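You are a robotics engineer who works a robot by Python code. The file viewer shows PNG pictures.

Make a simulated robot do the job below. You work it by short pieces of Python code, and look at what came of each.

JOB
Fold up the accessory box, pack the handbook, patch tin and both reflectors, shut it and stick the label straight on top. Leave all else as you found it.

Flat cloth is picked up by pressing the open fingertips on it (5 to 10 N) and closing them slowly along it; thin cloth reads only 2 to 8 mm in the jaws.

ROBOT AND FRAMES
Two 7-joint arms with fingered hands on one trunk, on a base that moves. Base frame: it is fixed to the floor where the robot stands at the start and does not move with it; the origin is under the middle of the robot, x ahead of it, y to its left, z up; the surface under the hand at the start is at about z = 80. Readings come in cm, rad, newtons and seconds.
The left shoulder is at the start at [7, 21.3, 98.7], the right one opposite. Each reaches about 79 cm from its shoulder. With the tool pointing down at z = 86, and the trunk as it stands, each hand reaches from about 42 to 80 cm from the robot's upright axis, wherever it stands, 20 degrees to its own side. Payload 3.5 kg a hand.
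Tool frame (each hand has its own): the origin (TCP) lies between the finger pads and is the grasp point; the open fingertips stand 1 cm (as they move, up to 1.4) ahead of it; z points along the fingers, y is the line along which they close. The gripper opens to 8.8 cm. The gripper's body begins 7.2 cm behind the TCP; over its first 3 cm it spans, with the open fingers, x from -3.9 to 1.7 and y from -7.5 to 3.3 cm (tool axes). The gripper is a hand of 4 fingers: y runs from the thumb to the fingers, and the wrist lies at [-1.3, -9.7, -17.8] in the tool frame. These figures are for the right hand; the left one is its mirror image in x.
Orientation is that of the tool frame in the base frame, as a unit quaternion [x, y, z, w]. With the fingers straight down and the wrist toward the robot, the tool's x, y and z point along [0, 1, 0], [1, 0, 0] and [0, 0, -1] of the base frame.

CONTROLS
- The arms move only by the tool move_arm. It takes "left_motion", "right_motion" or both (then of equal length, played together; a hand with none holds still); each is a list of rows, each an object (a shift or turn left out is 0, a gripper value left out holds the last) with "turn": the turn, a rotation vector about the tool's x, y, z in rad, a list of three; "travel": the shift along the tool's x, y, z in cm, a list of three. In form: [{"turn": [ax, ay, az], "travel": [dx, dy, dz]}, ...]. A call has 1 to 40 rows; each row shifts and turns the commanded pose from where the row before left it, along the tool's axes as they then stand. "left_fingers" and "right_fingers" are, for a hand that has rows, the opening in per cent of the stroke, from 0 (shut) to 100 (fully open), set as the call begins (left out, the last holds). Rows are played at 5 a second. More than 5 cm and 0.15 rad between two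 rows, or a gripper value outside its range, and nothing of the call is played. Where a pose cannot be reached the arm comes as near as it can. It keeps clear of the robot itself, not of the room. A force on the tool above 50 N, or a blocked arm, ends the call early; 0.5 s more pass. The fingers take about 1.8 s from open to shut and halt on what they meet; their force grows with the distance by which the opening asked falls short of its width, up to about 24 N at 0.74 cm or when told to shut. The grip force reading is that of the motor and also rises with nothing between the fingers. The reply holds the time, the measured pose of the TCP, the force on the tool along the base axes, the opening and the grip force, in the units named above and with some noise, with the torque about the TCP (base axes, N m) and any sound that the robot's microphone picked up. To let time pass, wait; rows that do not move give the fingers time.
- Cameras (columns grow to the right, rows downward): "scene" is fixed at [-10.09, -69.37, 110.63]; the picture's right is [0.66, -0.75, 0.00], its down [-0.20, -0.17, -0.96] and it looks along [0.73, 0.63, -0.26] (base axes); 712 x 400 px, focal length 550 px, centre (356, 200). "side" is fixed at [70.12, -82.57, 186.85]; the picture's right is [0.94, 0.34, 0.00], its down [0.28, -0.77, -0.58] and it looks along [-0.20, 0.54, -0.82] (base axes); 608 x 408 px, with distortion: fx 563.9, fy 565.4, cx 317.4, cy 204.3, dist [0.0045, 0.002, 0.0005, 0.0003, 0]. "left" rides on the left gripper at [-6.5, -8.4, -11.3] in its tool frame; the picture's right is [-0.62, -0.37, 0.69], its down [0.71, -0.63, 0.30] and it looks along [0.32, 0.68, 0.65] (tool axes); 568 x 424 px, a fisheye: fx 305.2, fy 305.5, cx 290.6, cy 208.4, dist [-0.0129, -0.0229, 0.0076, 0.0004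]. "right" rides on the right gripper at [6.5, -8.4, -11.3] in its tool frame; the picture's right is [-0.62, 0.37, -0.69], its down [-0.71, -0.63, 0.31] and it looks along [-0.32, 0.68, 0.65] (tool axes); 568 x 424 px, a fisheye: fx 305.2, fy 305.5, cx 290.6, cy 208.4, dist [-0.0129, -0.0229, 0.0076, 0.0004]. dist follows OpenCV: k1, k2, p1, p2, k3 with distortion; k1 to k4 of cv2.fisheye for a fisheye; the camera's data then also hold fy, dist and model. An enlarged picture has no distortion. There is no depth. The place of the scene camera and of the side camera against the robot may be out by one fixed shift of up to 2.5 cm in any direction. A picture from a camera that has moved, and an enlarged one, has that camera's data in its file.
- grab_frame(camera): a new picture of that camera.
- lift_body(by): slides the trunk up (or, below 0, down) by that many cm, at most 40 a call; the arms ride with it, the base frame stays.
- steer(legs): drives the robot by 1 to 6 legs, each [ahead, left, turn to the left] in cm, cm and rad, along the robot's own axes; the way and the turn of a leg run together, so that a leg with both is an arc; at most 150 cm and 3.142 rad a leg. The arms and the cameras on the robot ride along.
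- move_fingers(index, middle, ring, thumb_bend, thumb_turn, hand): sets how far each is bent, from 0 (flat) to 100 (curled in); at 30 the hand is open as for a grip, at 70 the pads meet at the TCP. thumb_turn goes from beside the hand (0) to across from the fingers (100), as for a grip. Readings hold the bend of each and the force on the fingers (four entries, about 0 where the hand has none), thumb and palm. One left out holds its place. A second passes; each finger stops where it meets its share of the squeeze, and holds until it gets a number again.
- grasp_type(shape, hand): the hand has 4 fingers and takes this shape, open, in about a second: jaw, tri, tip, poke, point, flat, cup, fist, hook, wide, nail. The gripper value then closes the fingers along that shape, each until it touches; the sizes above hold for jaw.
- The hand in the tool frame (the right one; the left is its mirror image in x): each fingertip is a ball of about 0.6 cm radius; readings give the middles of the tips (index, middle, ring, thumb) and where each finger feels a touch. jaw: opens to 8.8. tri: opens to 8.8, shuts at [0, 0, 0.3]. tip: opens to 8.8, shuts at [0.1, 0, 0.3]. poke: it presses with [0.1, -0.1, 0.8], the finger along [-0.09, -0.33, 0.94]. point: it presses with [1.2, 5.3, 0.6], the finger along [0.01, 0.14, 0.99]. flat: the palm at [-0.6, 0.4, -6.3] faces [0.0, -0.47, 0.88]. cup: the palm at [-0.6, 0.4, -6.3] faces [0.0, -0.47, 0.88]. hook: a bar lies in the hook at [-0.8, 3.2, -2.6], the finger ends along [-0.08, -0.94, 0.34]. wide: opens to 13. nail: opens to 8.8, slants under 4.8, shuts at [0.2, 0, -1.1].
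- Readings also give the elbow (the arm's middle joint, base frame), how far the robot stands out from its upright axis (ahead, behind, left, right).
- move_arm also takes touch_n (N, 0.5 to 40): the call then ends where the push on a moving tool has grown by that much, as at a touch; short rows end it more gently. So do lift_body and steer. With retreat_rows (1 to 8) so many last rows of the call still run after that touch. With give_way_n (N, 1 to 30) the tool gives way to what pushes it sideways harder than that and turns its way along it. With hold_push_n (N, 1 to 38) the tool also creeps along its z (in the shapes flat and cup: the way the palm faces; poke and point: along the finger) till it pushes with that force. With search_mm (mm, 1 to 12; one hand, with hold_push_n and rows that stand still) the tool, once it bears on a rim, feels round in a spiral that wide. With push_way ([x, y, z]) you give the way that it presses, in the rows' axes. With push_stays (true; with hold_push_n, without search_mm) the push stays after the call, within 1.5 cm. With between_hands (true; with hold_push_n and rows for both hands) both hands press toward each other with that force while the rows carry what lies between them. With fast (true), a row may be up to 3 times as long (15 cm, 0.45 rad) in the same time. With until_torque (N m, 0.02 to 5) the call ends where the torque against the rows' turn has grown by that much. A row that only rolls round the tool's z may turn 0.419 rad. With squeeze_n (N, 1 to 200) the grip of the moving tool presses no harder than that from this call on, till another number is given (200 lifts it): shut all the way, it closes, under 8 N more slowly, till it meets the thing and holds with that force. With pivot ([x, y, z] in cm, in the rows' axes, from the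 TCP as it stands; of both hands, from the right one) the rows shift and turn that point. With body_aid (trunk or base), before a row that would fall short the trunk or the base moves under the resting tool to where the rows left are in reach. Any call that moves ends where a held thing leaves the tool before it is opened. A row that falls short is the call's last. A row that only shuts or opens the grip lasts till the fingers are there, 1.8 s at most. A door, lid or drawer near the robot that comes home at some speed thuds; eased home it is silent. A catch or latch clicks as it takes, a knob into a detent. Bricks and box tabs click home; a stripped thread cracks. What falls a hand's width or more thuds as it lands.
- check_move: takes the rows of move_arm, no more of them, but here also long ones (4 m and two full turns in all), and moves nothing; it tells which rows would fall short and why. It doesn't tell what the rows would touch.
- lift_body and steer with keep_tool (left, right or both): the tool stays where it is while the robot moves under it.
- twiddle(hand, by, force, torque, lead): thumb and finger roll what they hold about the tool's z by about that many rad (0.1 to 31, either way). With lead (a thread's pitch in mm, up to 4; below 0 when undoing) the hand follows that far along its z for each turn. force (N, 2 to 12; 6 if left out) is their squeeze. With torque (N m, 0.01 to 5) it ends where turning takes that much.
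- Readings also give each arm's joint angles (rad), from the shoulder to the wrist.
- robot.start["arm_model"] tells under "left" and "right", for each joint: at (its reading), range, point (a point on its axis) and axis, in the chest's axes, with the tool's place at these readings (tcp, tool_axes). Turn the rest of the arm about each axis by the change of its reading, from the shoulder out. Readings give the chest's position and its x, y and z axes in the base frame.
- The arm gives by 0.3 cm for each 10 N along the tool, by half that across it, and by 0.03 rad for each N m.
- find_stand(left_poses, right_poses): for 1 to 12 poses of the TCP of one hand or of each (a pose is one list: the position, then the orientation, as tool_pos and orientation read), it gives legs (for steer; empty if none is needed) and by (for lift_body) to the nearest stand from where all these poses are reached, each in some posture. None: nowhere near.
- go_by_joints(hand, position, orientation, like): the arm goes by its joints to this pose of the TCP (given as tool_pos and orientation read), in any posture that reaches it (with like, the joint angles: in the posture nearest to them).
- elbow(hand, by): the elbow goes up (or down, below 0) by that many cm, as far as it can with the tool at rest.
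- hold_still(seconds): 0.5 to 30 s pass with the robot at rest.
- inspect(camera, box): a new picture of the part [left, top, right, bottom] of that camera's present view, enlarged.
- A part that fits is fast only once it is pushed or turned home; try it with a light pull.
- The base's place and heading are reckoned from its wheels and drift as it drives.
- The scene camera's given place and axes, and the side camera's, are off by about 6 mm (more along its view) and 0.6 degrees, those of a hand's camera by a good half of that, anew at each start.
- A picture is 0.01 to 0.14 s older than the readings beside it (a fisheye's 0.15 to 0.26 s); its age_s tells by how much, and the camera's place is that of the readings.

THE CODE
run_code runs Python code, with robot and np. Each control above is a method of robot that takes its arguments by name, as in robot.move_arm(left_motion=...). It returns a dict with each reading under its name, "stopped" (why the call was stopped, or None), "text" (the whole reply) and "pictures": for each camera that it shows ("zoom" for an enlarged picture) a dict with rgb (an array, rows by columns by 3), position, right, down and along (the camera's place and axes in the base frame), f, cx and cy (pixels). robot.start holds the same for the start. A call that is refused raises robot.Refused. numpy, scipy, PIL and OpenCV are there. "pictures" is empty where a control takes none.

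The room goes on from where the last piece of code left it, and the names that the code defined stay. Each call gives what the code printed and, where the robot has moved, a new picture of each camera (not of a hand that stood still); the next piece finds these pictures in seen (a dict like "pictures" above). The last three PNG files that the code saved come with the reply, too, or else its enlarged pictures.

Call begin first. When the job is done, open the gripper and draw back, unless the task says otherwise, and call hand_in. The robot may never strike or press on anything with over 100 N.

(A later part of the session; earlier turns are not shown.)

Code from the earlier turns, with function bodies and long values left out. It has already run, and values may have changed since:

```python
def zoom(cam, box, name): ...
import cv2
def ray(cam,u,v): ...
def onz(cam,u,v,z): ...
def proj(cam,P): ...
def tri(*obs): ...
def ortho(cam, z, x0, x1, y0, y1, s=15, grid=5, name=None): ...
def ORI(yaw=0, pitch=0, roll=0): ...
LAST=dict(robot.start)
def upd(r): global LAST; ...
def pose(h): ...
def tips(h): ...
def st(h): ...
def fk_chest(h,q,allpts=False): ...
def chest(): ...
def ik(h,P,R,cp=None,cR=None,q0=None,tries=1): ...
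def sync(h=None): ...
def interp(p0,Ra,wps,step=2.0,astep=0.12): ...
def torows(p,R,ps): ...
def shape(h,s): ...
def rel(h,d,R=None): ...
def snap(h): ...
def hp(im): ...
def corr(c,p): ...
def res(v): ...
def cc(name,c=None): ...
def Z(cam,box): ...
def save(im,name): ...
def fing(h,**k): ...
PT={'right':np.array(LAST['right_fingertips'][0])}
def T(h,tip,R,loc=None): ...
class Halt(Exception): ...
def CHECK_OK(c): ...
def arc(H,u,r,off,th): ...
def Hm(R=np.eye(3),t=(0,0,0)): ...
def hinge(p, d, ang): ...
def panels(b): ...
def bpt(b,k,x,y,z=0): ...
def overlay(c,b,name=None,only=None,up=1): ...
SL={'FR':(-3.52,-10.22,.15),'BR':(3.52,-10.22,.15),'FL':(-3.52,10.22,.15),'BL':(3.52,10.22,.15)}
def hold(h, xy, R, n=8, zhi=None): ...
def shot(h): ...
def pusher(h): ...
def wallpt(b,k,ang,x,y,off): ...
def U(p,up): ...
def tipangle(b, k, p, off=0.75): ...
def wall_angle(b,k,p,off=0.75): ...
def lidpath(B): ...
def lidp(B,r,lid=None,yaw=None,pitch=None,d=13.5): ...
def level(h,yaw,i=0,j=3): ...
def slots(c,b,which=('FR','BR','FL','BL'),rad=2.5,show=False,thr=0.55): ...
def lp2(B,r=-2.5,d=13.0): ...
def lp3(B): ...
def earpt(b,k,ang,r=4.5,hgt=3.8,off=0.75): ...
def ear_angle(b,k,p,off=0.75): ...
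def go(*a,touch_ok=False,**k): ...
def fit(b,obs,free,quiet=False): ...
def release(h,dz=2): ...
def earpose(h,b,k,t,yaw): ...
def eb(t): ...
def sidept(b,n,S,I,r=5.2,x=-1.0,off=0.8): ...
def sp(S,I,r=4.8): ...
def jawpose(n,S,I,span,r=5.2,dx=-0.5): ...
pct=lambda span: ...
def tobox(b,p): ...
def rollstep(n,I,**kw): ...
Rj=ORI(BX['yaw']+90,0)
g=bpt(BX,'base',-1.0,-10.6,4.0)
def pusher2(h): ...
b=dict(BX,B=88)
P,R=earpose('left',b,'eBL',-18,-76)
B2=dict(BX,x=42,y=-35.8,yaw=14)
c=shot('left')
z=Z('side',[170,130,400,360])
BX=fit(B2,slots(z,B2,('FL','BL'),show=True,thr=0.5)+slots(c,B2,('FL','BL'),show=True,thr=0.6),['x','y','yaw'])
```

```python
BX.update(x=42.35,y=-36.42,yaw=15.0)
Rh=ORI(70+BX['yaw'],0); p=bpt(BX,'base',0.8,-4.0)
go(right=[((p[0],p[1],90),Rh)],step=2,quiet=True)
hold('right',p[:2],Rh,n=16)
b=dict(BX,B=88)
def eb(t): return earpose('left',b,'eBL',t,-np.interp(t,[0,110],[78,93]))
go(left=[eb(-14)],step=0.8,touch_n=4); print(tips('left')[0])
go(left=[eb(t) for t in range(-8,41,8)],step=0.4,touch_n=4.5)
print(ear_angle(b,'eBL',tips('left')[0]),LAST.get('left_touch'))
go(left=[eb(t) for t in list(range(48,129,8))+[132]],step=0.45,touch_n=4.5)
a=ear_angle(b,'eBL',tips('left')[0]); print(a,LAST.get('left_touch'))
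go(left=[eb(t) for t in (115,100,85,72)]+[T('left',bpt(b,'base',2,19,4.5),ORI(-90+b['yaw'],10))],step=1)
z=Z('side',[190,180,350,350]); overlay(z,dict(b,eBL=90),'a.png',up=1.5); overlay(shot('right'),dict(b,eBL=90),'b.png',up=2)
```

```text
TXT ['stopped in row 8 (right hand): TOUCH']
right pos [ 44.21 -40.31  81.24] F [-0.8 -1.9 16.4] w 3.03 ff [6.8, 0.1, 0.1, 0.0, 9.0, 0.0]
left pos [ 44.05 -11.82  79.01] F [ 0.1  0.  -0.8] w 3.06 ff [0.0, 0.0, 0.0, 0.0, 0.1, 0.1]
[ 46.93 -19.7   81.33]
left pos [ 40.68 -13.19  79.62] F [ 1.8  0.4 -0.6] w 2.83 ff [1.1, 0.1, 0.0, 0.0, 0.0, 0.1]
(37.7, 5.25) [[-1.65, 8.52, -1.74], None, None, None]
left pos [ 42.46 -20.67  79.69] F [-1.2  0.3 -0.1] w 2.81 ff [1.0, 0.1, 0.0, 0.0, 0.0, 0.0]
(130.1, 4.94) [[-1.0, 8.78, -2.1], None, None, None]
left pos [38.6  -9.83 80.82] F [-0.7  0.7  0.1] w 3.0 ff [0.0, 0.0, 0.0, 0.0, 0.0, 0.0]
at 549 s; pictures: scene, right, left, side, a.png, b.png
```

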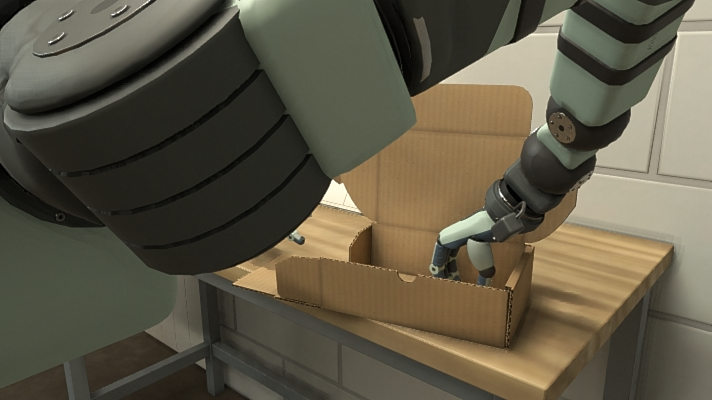

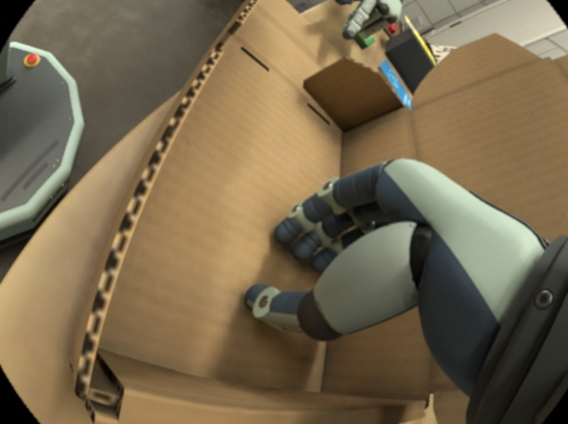

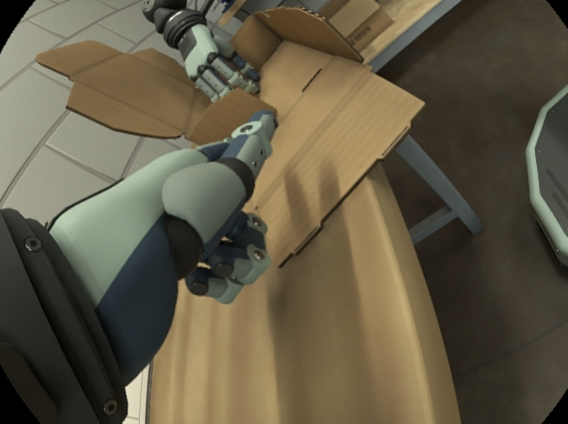

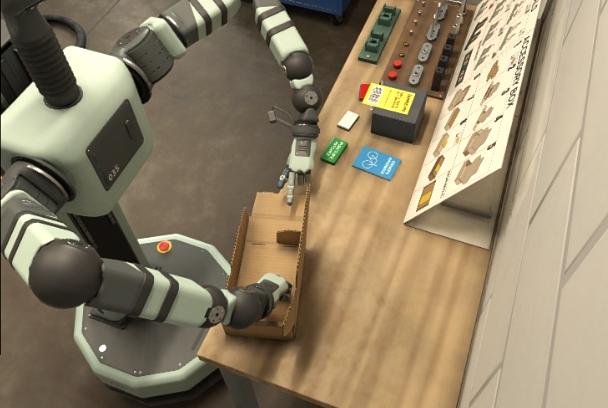

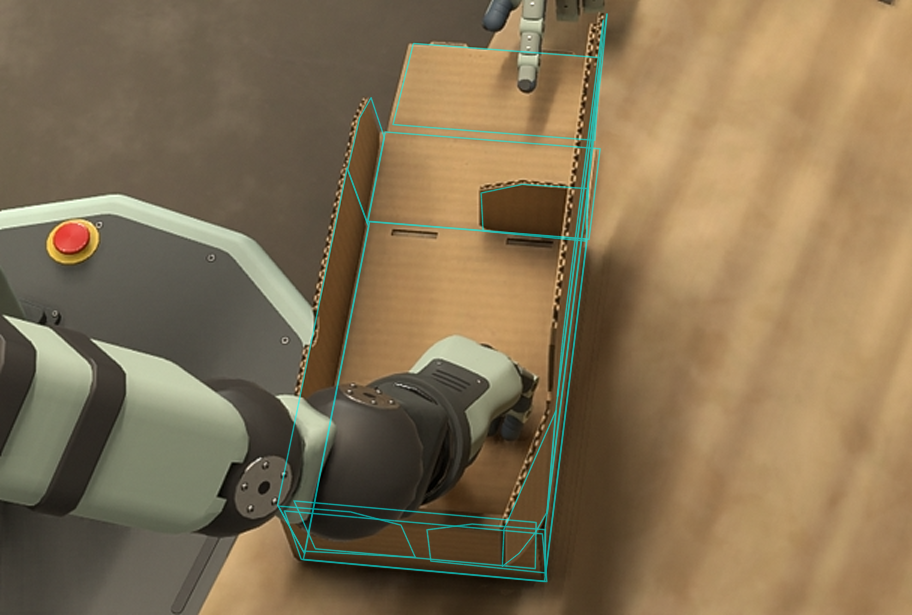

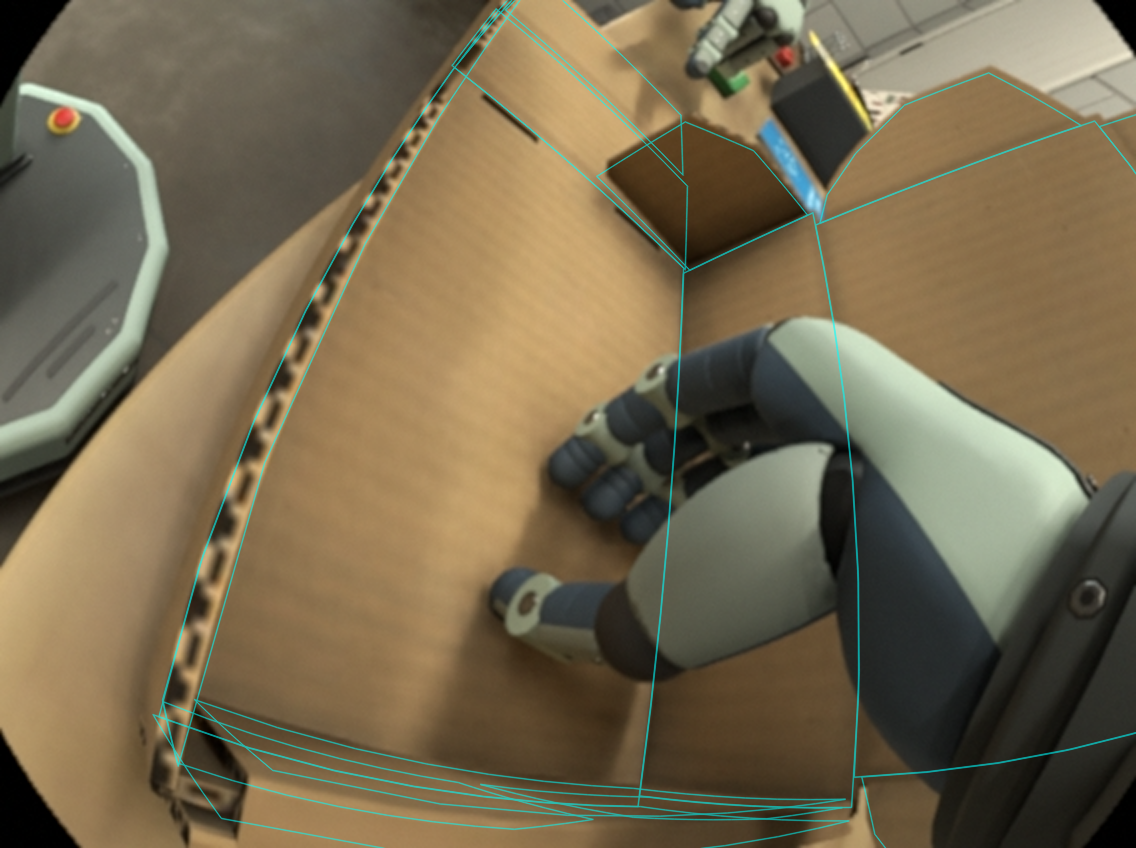

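```python
BX.update(eBL=86,B=89); b=dict(BX,F=88)
def ef(t): return earpose('left',b,'eFL',t,-94)
P,R=ef(-20)
for PP in [(P+[-1,4,4],R),(P,R),ef(60),ef(130)]: print(ik('left',*PP)[:2])
go(left=[(P+[-1,4,4],R),(P+[-0.3,1,1.5],R),(P,R)],step=1.3)
go(left=[ef(t) for t in range(-8,41,8)],step=0.4,touch_n=4.5)
print(ear_angle(b,'eFL',tips('left')[0]),LAST.get('left_touch'))
go(left=[ef(t) for t in list(range(48,129,8))+[131]],step=0.45,touch_n=4.5)
a=ear_angle(b,'eFL',tips('left')[0]); print(a,LAST.get('left_touch'))
go(left=[ef(t) for t in (115,100,85,72)]+[T('left',bpt(b,'base',-2,19,4.5),ORI(-90+b['yaw'],10))],step=1)
z=Z('side',[190,180,350,350]); overlay(z,dict(BX,eFL=90),'a.png',up=1.5)
```

```text
(array([ 1.97,  1.27,  1.1 ,  2.43,  0.8 , -0.16, -1.77]), np.float64(0.0025368617899190647))
(array([ 1.83,  1.07,  1.04,  2.37,  0.64,  0.02, -1.76]), np.float64(0.0018451796356074616))
(array([ 1.83,  1.05,  0.98,  2.13,  0.44, -0.2 , -1.88]), np.float64(0.0005861263289083211))
(array([ 1.85,  0.84,  0.85,  2.06,  0.17, -0.15, -1.78]), np.float64(0.0004111644732421182))
left pos [ 29.28 -16.18  79.08] F [-0.2 -0.4 -0.3] w 3.02 ff [0.0, 0.0, 0.1, 0.0, 0.0, 0.1]
left pos [ 34.06 -15.16  79.59] F [-0.2  0.6 -0.7] w 3.19 ff [1.0, 0.1, 0.0, 0.0, 0.0, 0.0]
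(41.9, 5.1) [[-0.47, 8.85, -2.26], None, None, None]
left pos [ 37.63 -21.91  79.65] F [0.5 1.2 0.2] w 3.32 ff [0.7, 0.0, 0.0, 0.0, 0.0, 0.0]
(124.9, 5.52) [[-0.89, 8.76, -1.98], None, None, None]
left pos [ 34.27 -10.82  81.11] F [ 0.3  0.6 -0.4] w 3.03 ff [0.0, 0.1, 0.0, 0.0, 0.1, 0.0]
at 564 s; pictures: scene, left, side, a.png
```

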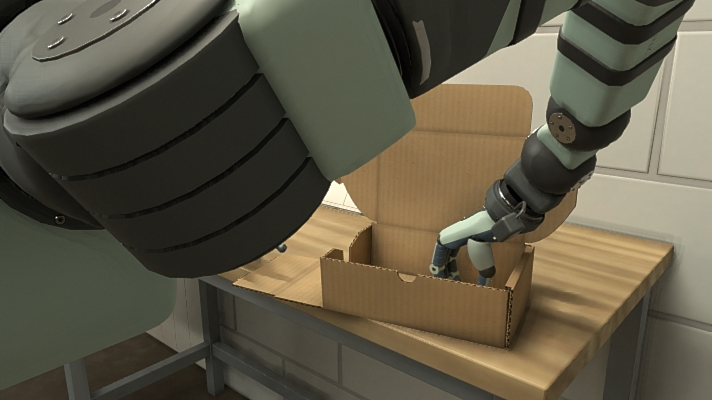

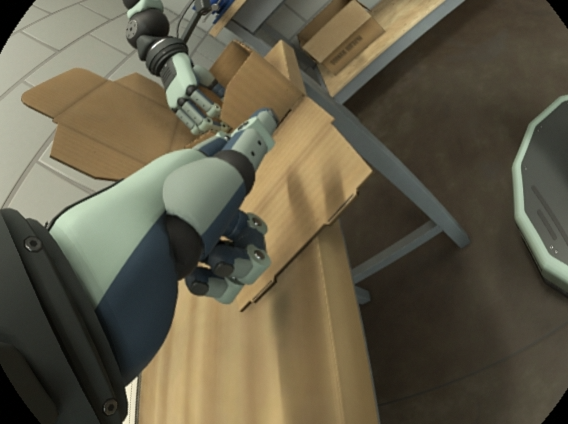

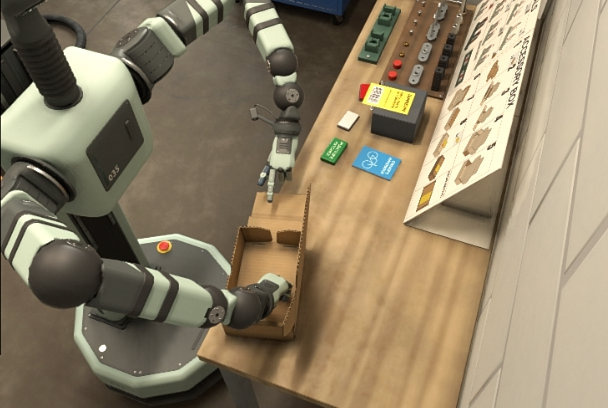

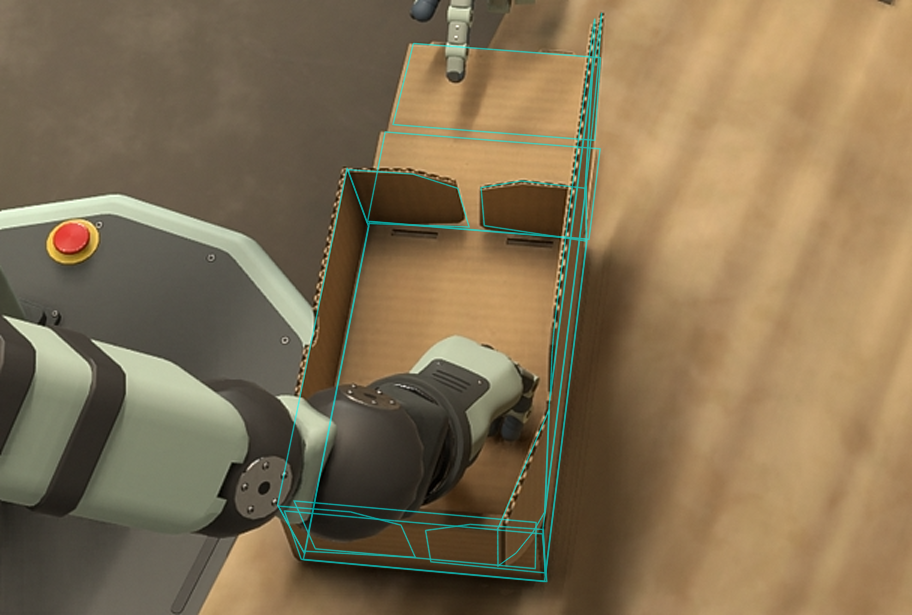

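```python
BX.update(eFL=84,F=84.5)
Rs=ORI(-62,20)
p0=sidept(BX,'L',0,0,5.0,x=-4.4); print(p0)
go(left=[T('left',p0+[-2,4.2,5],Rs),T('left',p0+[-1.6,3.6,-1.1],Rs)],step=1.3)
go(left=[T('left',p0+[0,0,-1.1],Rs)],step=0.4,touch_n=2.5)
print(tips('left'))
def spl(S,I,r=4.8): return T('left',sidept(BX,'L',S,I,r,x=np.interp(S,[12,45],[-4.4,-1.0])),ORI(np.interp(S,[15,60],[-62,-74]),np.interp(S+I,[44,100,160,176],[20,14,0,-4])))
go(left=[spl(S,min(15,S*0.45)) for S in (0,4,8,14,22,30,40,50,60)],step=0.5,touch_n=4)
print(LAST.get('left_touch'))
b=dict(BX,SL=60,IL=14); overlay(shot('right'),b,'a.png',up=2); overlay(Z('side',[190,160,350,330]),b,'b.png',up=1.5)
```

```text
[ 32.12 -15.25  79.35]
left pos [28.01 -4.96 73.42] F [-0.8  0.1 -1. ] w 3.03 ff [0.0, 0.1, 0.0, 0.0, 0.0, 0.1]
left pos [29.32 -8.47 73.39] F [-0.6  0.   0.2] w 3.03 ff [0.0, 0.0, 0.1, 0.0, 0.0, 0.0]
[[ 31.65 -15.04  78.08]
 [ 29.04  -6.14  77.69]
 [ 29.99  -5.2   78.05]
 [ 27.77 -12.79  78.79]]
left pos [ 36.21 -13.5   86.26] F [-0.5  1.1  0. ] w 3.26 ff [0.8, 0.0, 0.0, 0.1, 0.0, 0.0]
[[-0.35, 8.68, -1.98], None, None, None]
at 578 s; pictures: scene, left, side, a.png, b.png
```

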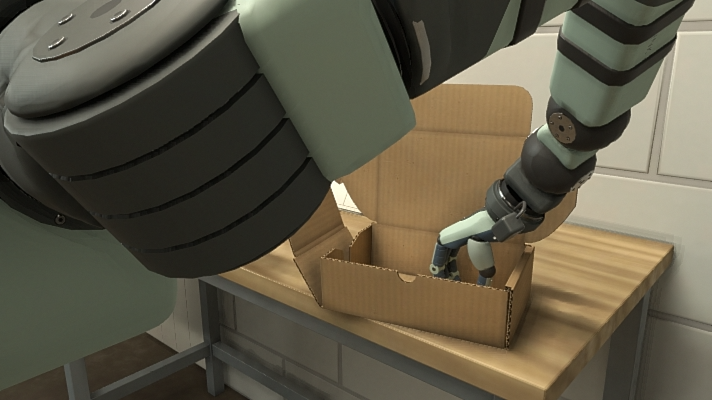

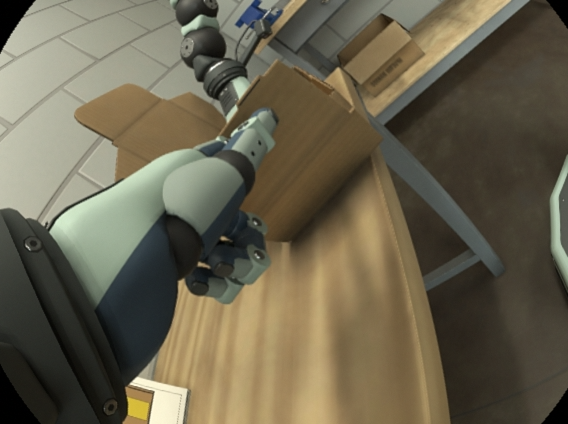

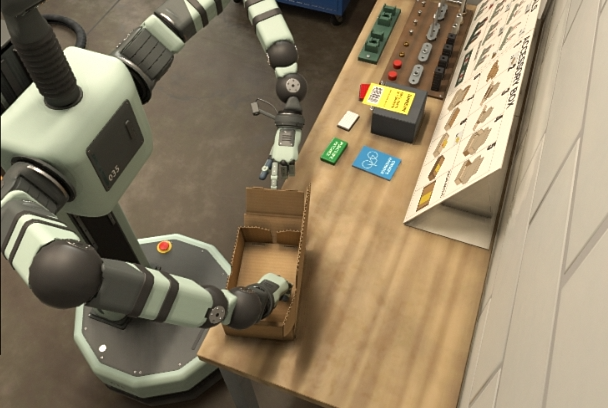

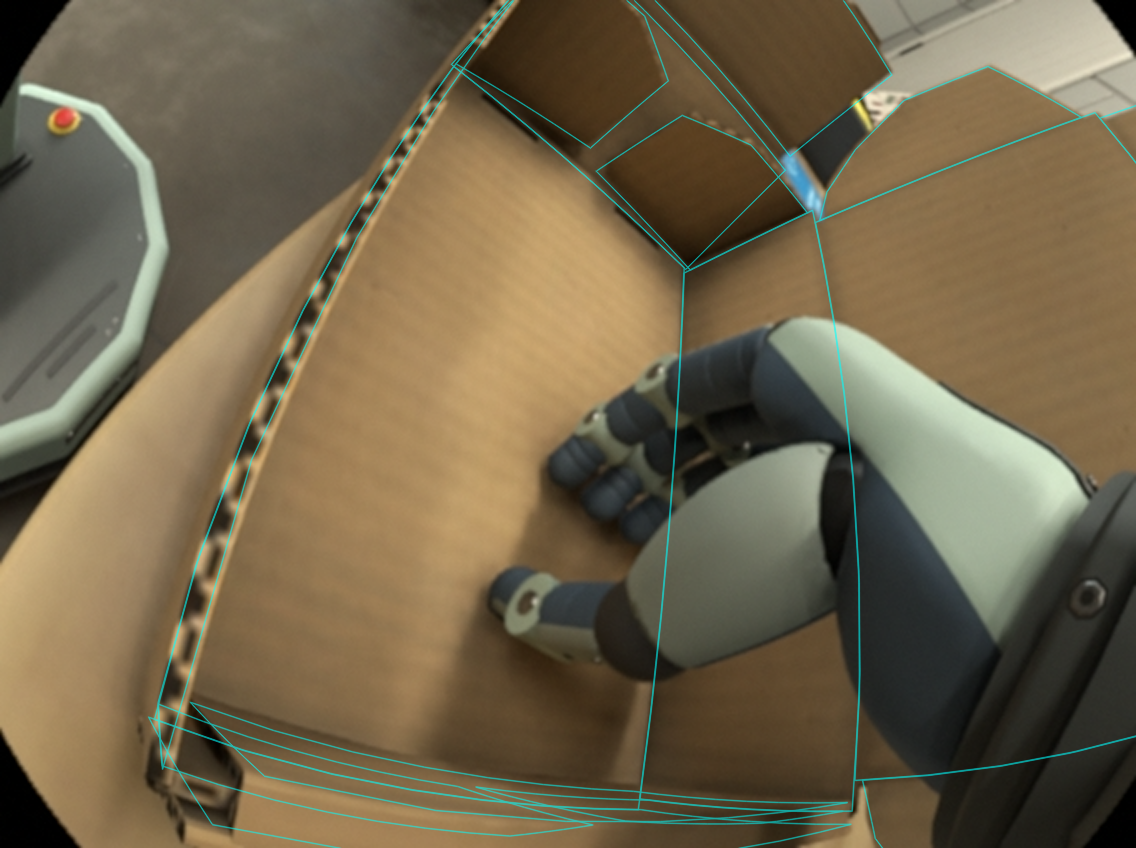

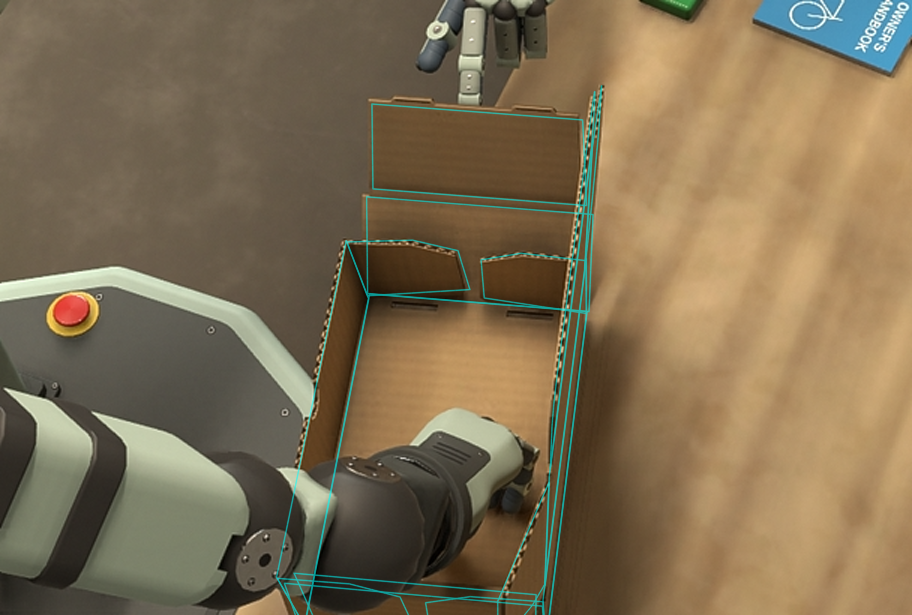

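```python
go(left=[spl(S,15) for S in (68,78,87)],step=0.5,touch_n=4)
overlay(Z('side',[190,160,350,330]),dict(BX,SL=87,IL=15),'a.png',up=1.5)
go(left=[spl(90,I) for I in (22,35,48,60,72,85)],step=0.5,touch_n=6)
print(LAST.get('left_touch'))
b=dict(BX,SL=90,IL=85); overlay(shot('right'),b,'b.png',up=2)
go(left=[spl(90,60),spl(87,40),spl(75,35),spl(60,30),spl(48,28)],step=1.0)
go(left=[rel('left',(-1,4,5))],step=1.5,quiet=True)
shape('left','jaw'); go(left=[],lf=pct(7.4),pad=8,quiet=True); print(LAST['left_fingertips'],LAST['left_width'])
b=dict(BX,SL=63,IL=43); overlay(Z('side',[190,160,350,330]),b,'c.png',up=1.5)
```

```text
left pos [ 37.62 -18.68  88.16] F [ 0.3  0.8 -0.2] w 3.03 ff [0.6, 0.0, 0.1, 0.2, 0.0, 0.0]
left pos [ 38.5  -23.05  86.78] F [-0.7  0.8  1.7] w 3.19 ff [1.5, 0.0, 0.0, 0.1, 0.0, 0.1]
[[-0.86, 8.21, -1.66], None, None, None]
left pos [ 35.6  -12.62  85.59] F [ 0.3 -0.9  0.1] w 3.06 ff [0.1, 0.0, 0.0, 0.0, 0.1, 0.1]
[[-0.55, 3.68, 0.25], [0.93, 3.53, 0.31], [2.24, 3.8, -0.03], [-0.03, -3.77, 0.25]] 6.2
at 593 s; pictures: scene, left, side, a.png, b.png, c.png
```

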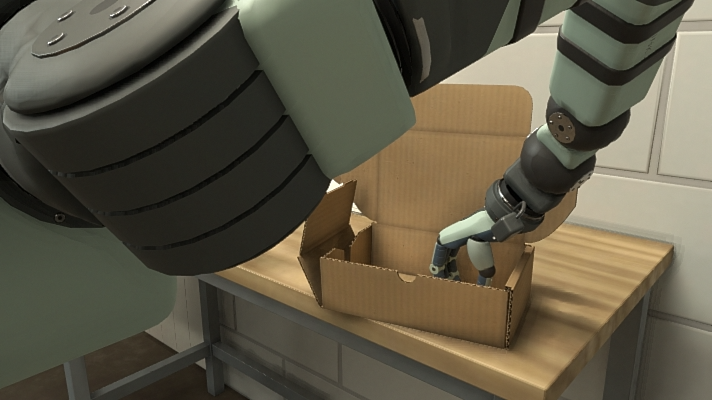

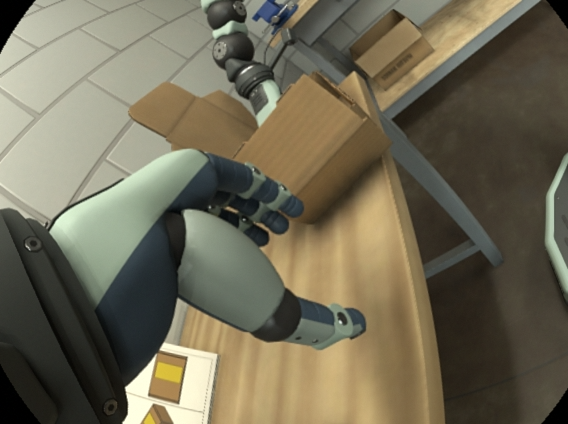

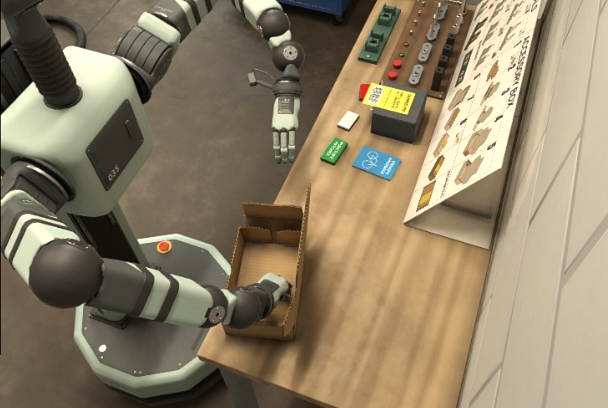

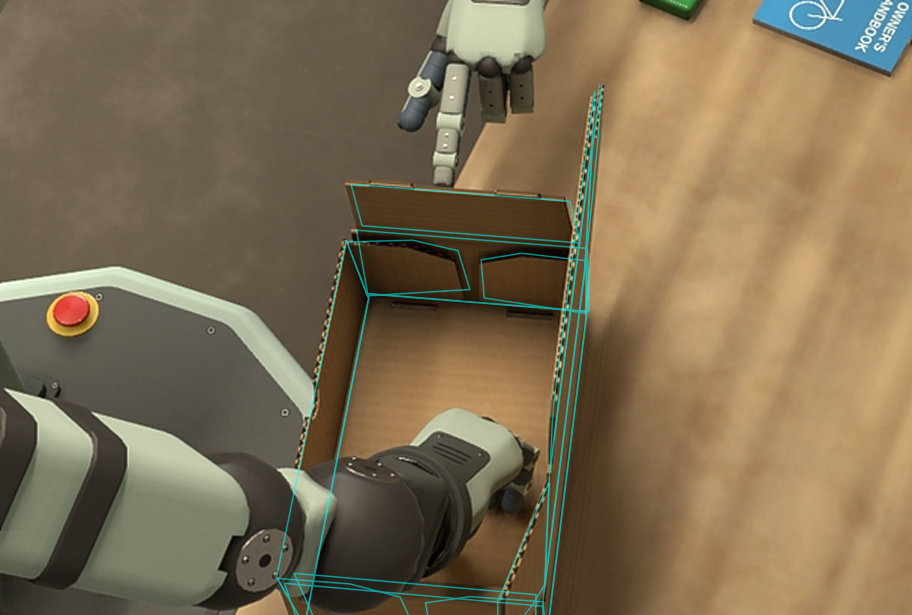

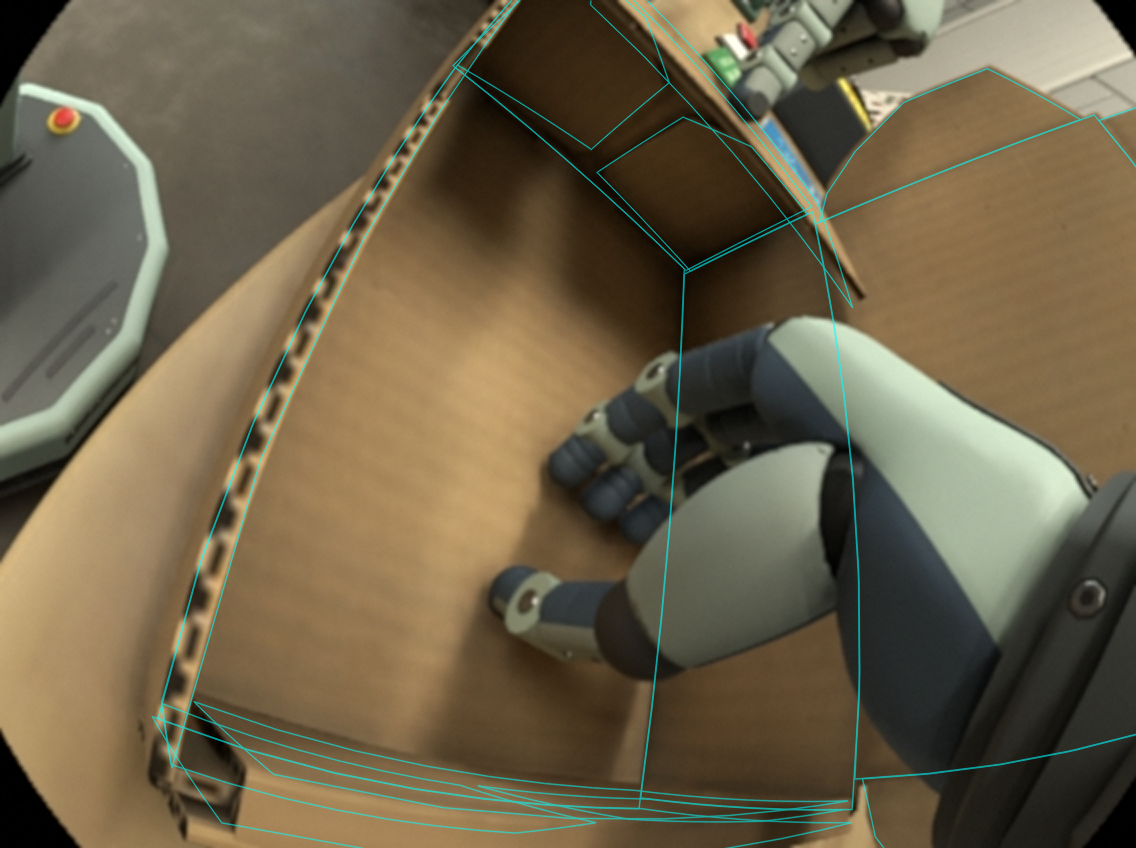

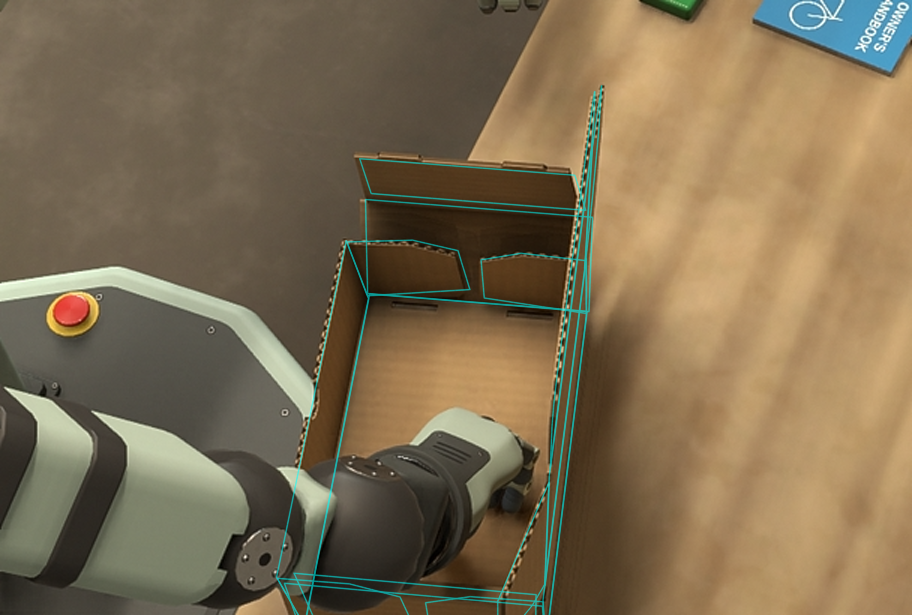

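```python
P,R=jawpose('L',55,38,7.4)
go(left=[(P+[0,1,1],R),(P,R)],step=1.5)
go(left=[jawpose('L',S,I,7.4) for S,I in [(63,43),(75,50),(85,55),(90,62),(90,75),(90,88),(90,100),(90,112)]],step=0.5,touch_n=7,squeeze_n=14)
for I in (122,134,146,155):
    r=rollstep('L',I)
    if r['stopped']: raise Halt('stop')
Rj=ORI(BX['yaw']-90,0)
go(left=[(bpt(BX,'base',-1.39,9.68,1.55),Rj)],step=0.2,lf=35,pad=2,okstop=True,touch_n=8)
print([tobox(BX,t).round(2) for t in tips('left')])
b=dict(BX,SL=90,IL=155); overlay(shot('right'),b,'a.png',up=2)
```

```text
left pos [ 36.31 -18.44  91.55] F [0.2 0.2 0.2] w 6.2 ff [0.0, 0.1, 0.0, 0.0, 0.0, 0.0]
left pos [ 38.63 -28.32  86.15] F [ 1.  -0.3  1.7] w 6.2 ff [0.0, 1.1, 0.0, 0.0, 0.0, 0.1]
left pos [ 38.81 -28.44  85.47] F [-1.3  4.5  2.8] w 4.04 ff [1.7, 0.0, 0.0, 0.1, 5.2, 0.1]
  I 122 span 6.05 [array([-0.42,  5.94,  5.01]), array([-1.37, 11.27,  5.15])]
left pos [ 38.78 -28.36  84.64] F [-0.7 -0.3  2.9] w 4.31 ff [0.2, 2.0, 0.0, 0.0, 0.9, 0.0]
  I 134 span 5.47 [array([-0.43,  5.91,  4.2 ]), array([-1.34, 11.47,  4.28])]
left pos [ 38.79 -27.84  83.85] F [-0.5  3.7  2.5] w 3.35 ff [2.1, 0.5, 0.2, 0.0, 7.0, 0.0]
  I 146 span 4.73 [array([-0.31,  6.94,  3.48]), array([-1.23, 11.35,  3.55])]
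left pos [ 38.74 -27.51  83.48] F [-1.3  1.7  4.2] w 2.72 ff [1.7, 0.2, 0.0, 0.0, 3.5, 0.0]
  I 155 span 4.1 [array([-0.29,  7.59,  3.09]), array([-1.15, 11.26,  3.17])]
left pos [ 38.49 -27.61  81.75] F [ 0.7 -0.2  1.1] w 3.15 ff [1.4, 0.1, 0.1, 0.0, 0.7, 0.0]
[array([-1.99,  7.62,  1.31]), array([-0.54,  7.38,  1.33]), array([0.83, 7.58, 1.58]), array([-1.39, 11.52,  1.41])]
at 609 s; pictures: scene, left, side, a.png
```

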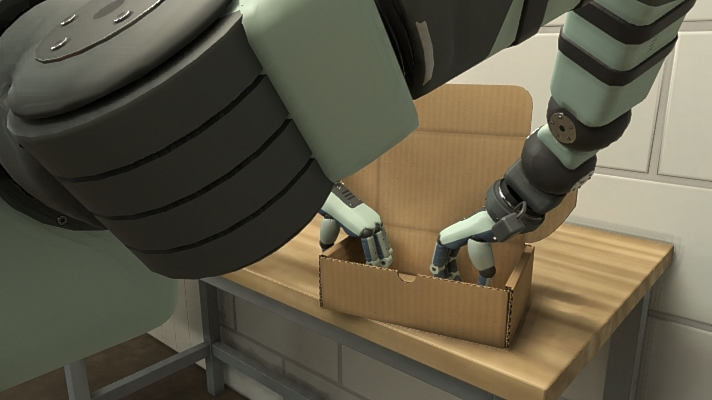

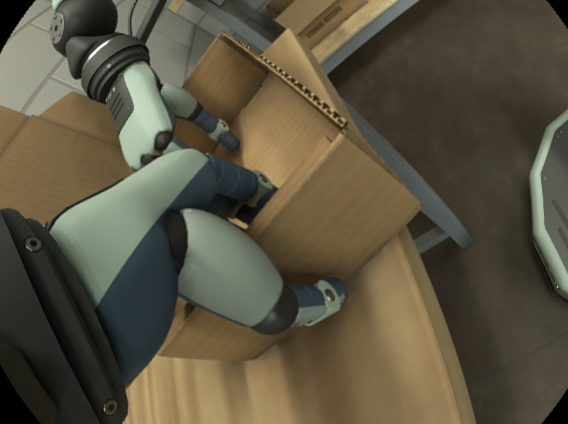

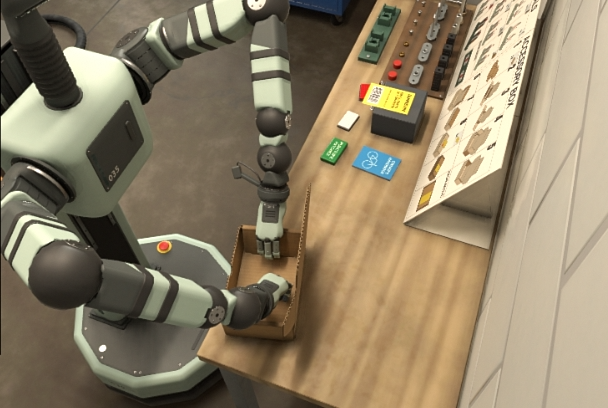

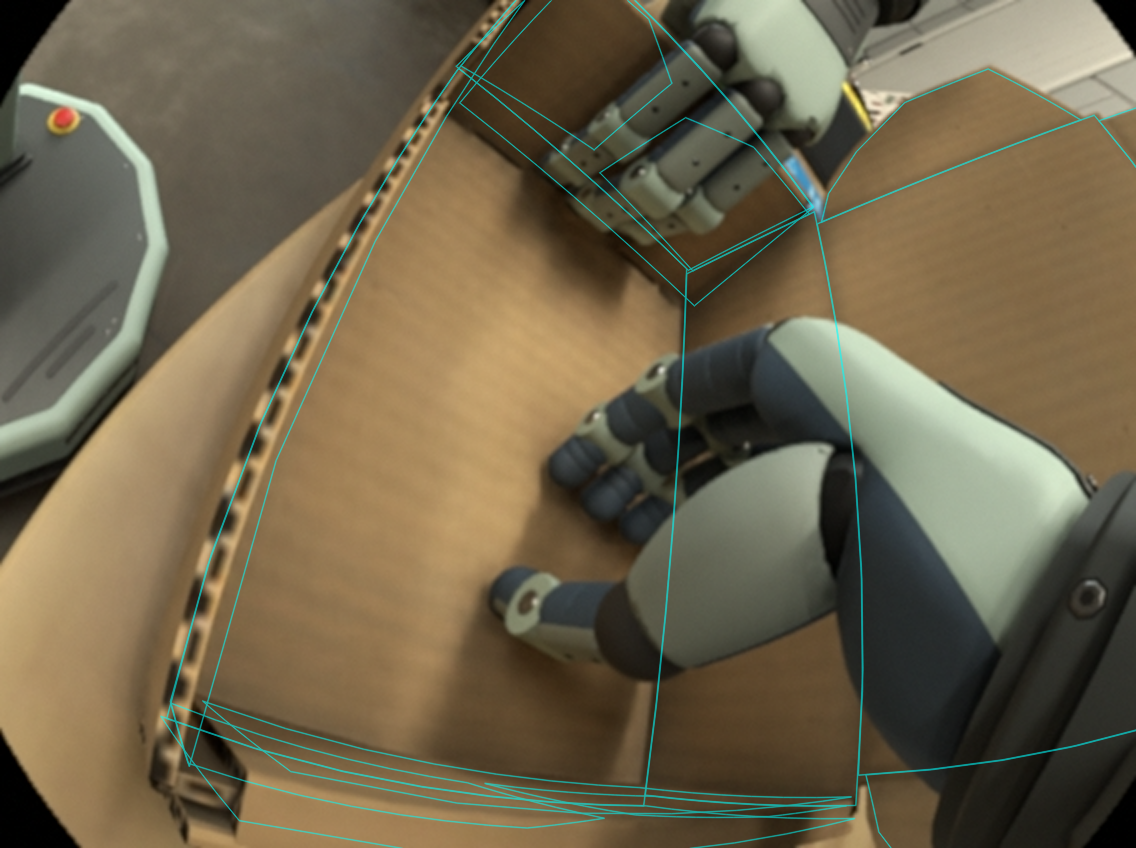

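```python
r=go(left=[(bpt(BX,'base',-1.39,10.5,1.6),Rj)],step=0.28,lf=0,squeeze_n=24,pad=5,okstop=True)
print([tobox(BX,t).round(2) for t in tips('left')],LAST['left_finger_force'])
z=Z('right',[200,20,380,160]); save(cv2.convertScaleAbs(z['rgb'],alpha=1.8),'a.png')
```

```text
left pos [ 38.23 -26.59  81.66] F [-0.6  3.5  0.1] w 1.08 ff [10.4, 4.7, 0.9, 0.0, 19.3, 0.1]
[array([-2.15,  9.6 ,  1.33]), array([-0.55,  9.58,  1.31]), array([0.85, 9.39, 1.56]), array([-1.52, 11.23,  1.49])] 24.2
at 611 s; pictures: scene, left, side, a.png
```

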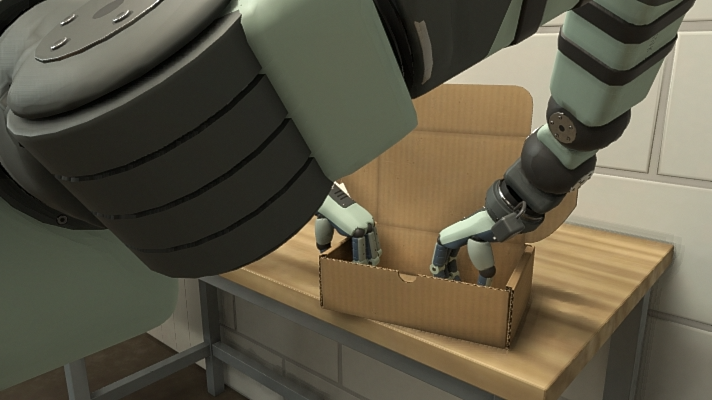

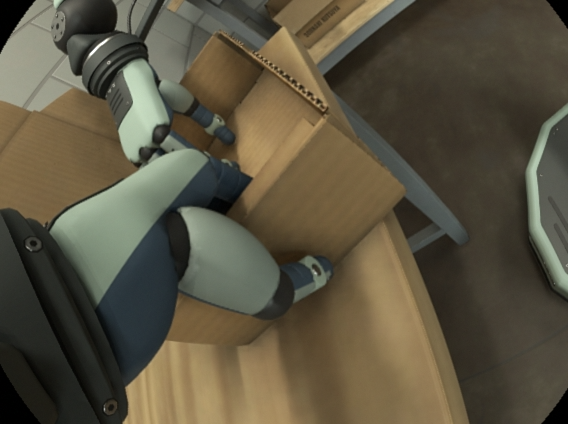

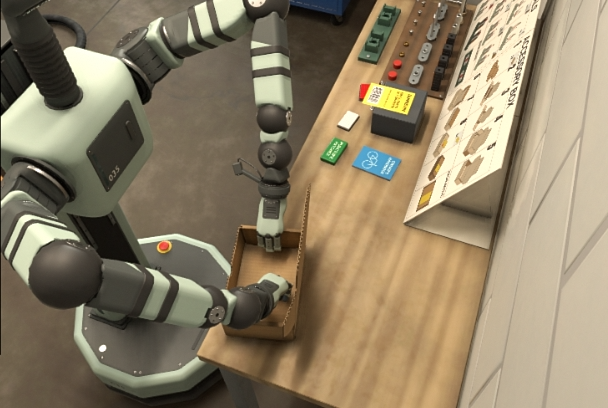

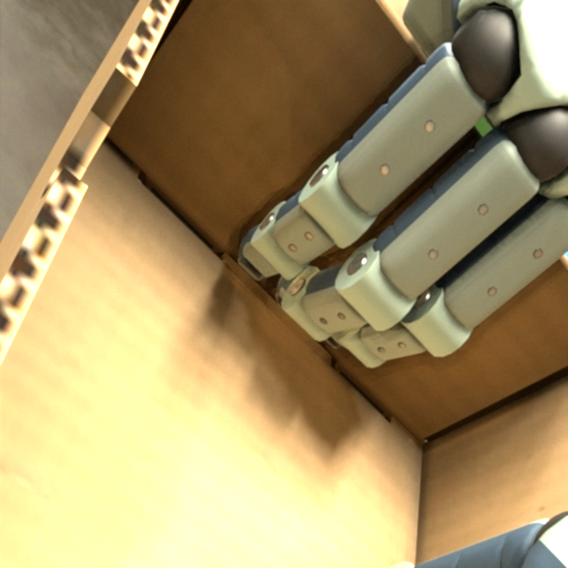

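```python
r=go(left=[(bpt(BX,'base',-1.39,10.9,1.6),Rj)],step=0.15,pad=3,okstop=True)
print([tobox(BX,t).round(2) for t in tips('left')],LAST['left_finger_force'])
r=go(left=[(bpt(BX,'base',-1.39,10.4,1.7),Rj)],step=0.2,lf=40,pad=5,okstop=True)
print([tobox(BX,t).round(2) for t in tips('left')])
z=Z('right',[200,20,380,160]); save(cv2.convertScaleAbs(z['rgb'],alpha=1.8),'a.png')
```

```text
left pos [ 38.33 -26.46  81.79] F [ 0.6 -1.7  0.2] w 1.05 ff [11.9, 6.7, 1.3, 0.0, 17.9, 0.0]
[array([-2.03,  9.63,  1.43]), array([-0.42,  9.68,  1.44]), array([0.98, 9.49, 1.68]), array([-1.36, 11.32,  1.68])] 24.1
left pos [ 38.46 -26.78  81.84] F [-0.3 -0.1 -0.3] w 3.45 ff [0.0, 0.1, 0.1, 0.0, 0.0, 0.0]
  TXT ['heard: click, click']
[array([-1.68,  8.05,  1.15]), array([-0.29,  8.02,  1.41]), array([1.  , 7.9 , 1.76]), array([-1.35, 12.75,  1.39])]
at 614 s; pictures: scene, left, side, a.png
```

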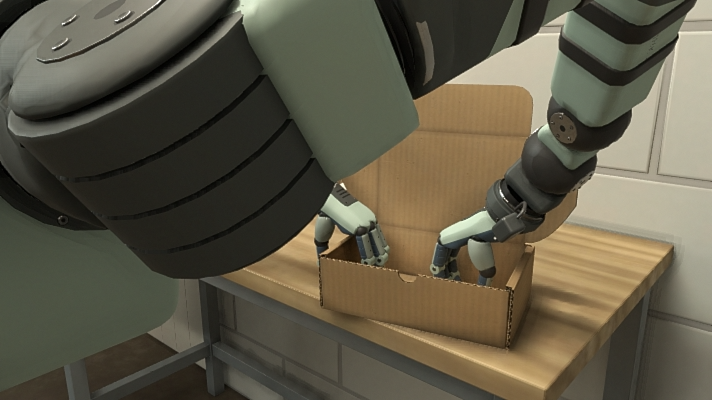

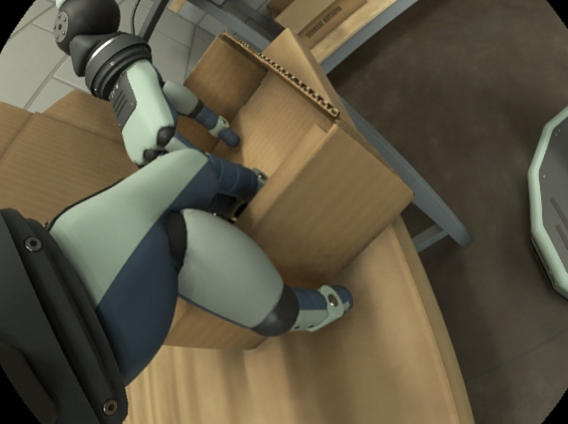

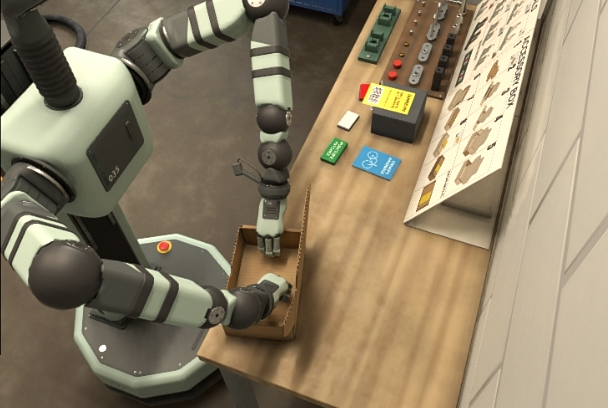

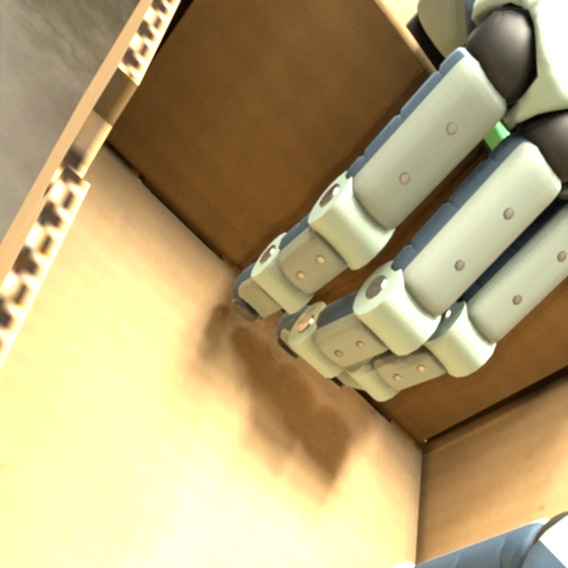

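```python
BX.update(SL=90,IL=180,eFL=90,eBL=90)
def grip2(b,z=4.3): return {'left':[(bpt(b,'base',-1.2,10.55,z),ORI(b['yaw']-90,0))],'right':[(bpt(b,'base',-1.2,-10.6,z),ORI(b['yaw']+90,0))]}
go(left=grip2(BX)['left'],step=0.6,quiet=True,okstop=True)
release('right',2)
go(right=[rel('right',(-0.3,0,7)),(bpt(BX,'base',-1.2,-10.6,10),ORI(BX['yaw']+90,0))],step=1.5,quiet=True,okstop=True)
go(right=grip2(BX)['right'],step=1,touch_n=3)
go(left=[],right=[],lf=0,rf=0,squeeze_n=8,pad=8)
B2=dict(BX,x=47.0,y=-29.0,yaw=0)
path=[{k:BX[k]+(B2[k]-BX[k])*t for k in ('x','y','yaw')} for t in np.linspace(0,1,26)[1:]]
go(left=[grip2(dict(BX,**p))['left'][0] for p in path],right=[grip2(dict(BX,**p))['right'][0] for p in path],step=5,astep=0.14)
go(left=[],right=[],lf=35,rf=35,pad=5,okstop=True,quiet=True)
go(left=[rel('left',(0,0,6)),rel('left',(-4,8,10))],right=[rel('right',(0,0,6)),rel('right',(-4,-8,10))],step=1.5,quiet=True,okstop=True)
BX=B2
overlay(Z('side',[190,160,400,360]),BX,'a.png',up=1.5); overlay(Z('scene',[280,60,640,360]),BX,'b.png',up=1.5); overlay(shot('right'),BX,'c.png',up=2)
```

```text
!! off right 0.82 0.012 [-0.36 -0.27 -0.69]
right pos [ 43.78 -47.15  84.43] F [ 0.  -0.3  0. ] w 3.22 ff [0.0, 0.0, 0.0, 0.0, 0.0, 0.0]
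left pos [ 38.6  -26.73  84.45] F [ 0.8 -1.8  0.9] w 0.41 ff [6.2, 1.6, 2.0, 0.0, 7.5, 0.0]
right pos [ 43.76 -47.13  84.45] F [-0.5  1.8  0. ] w 0.67 ff [3.7, 3.4, 1.6, 0.1, 7.0, 0.0]
left pos [ 46.   -18.64  84.45] F [-0.4 -3.3  0.3] w 0.43 ff [5.6, 1.5, 2.9, 0.0, 7.8, 0.0]
right pos [ 45.63 -39.61  84.4 ] F [-0.1  2.5  0.5] w 0.53 ff [3.8, 3.3, 1.4, 0.0, 6.7, 0.0]
at 637 s; pictures: scene, right, left, side, a.png, b.png, c.png
```

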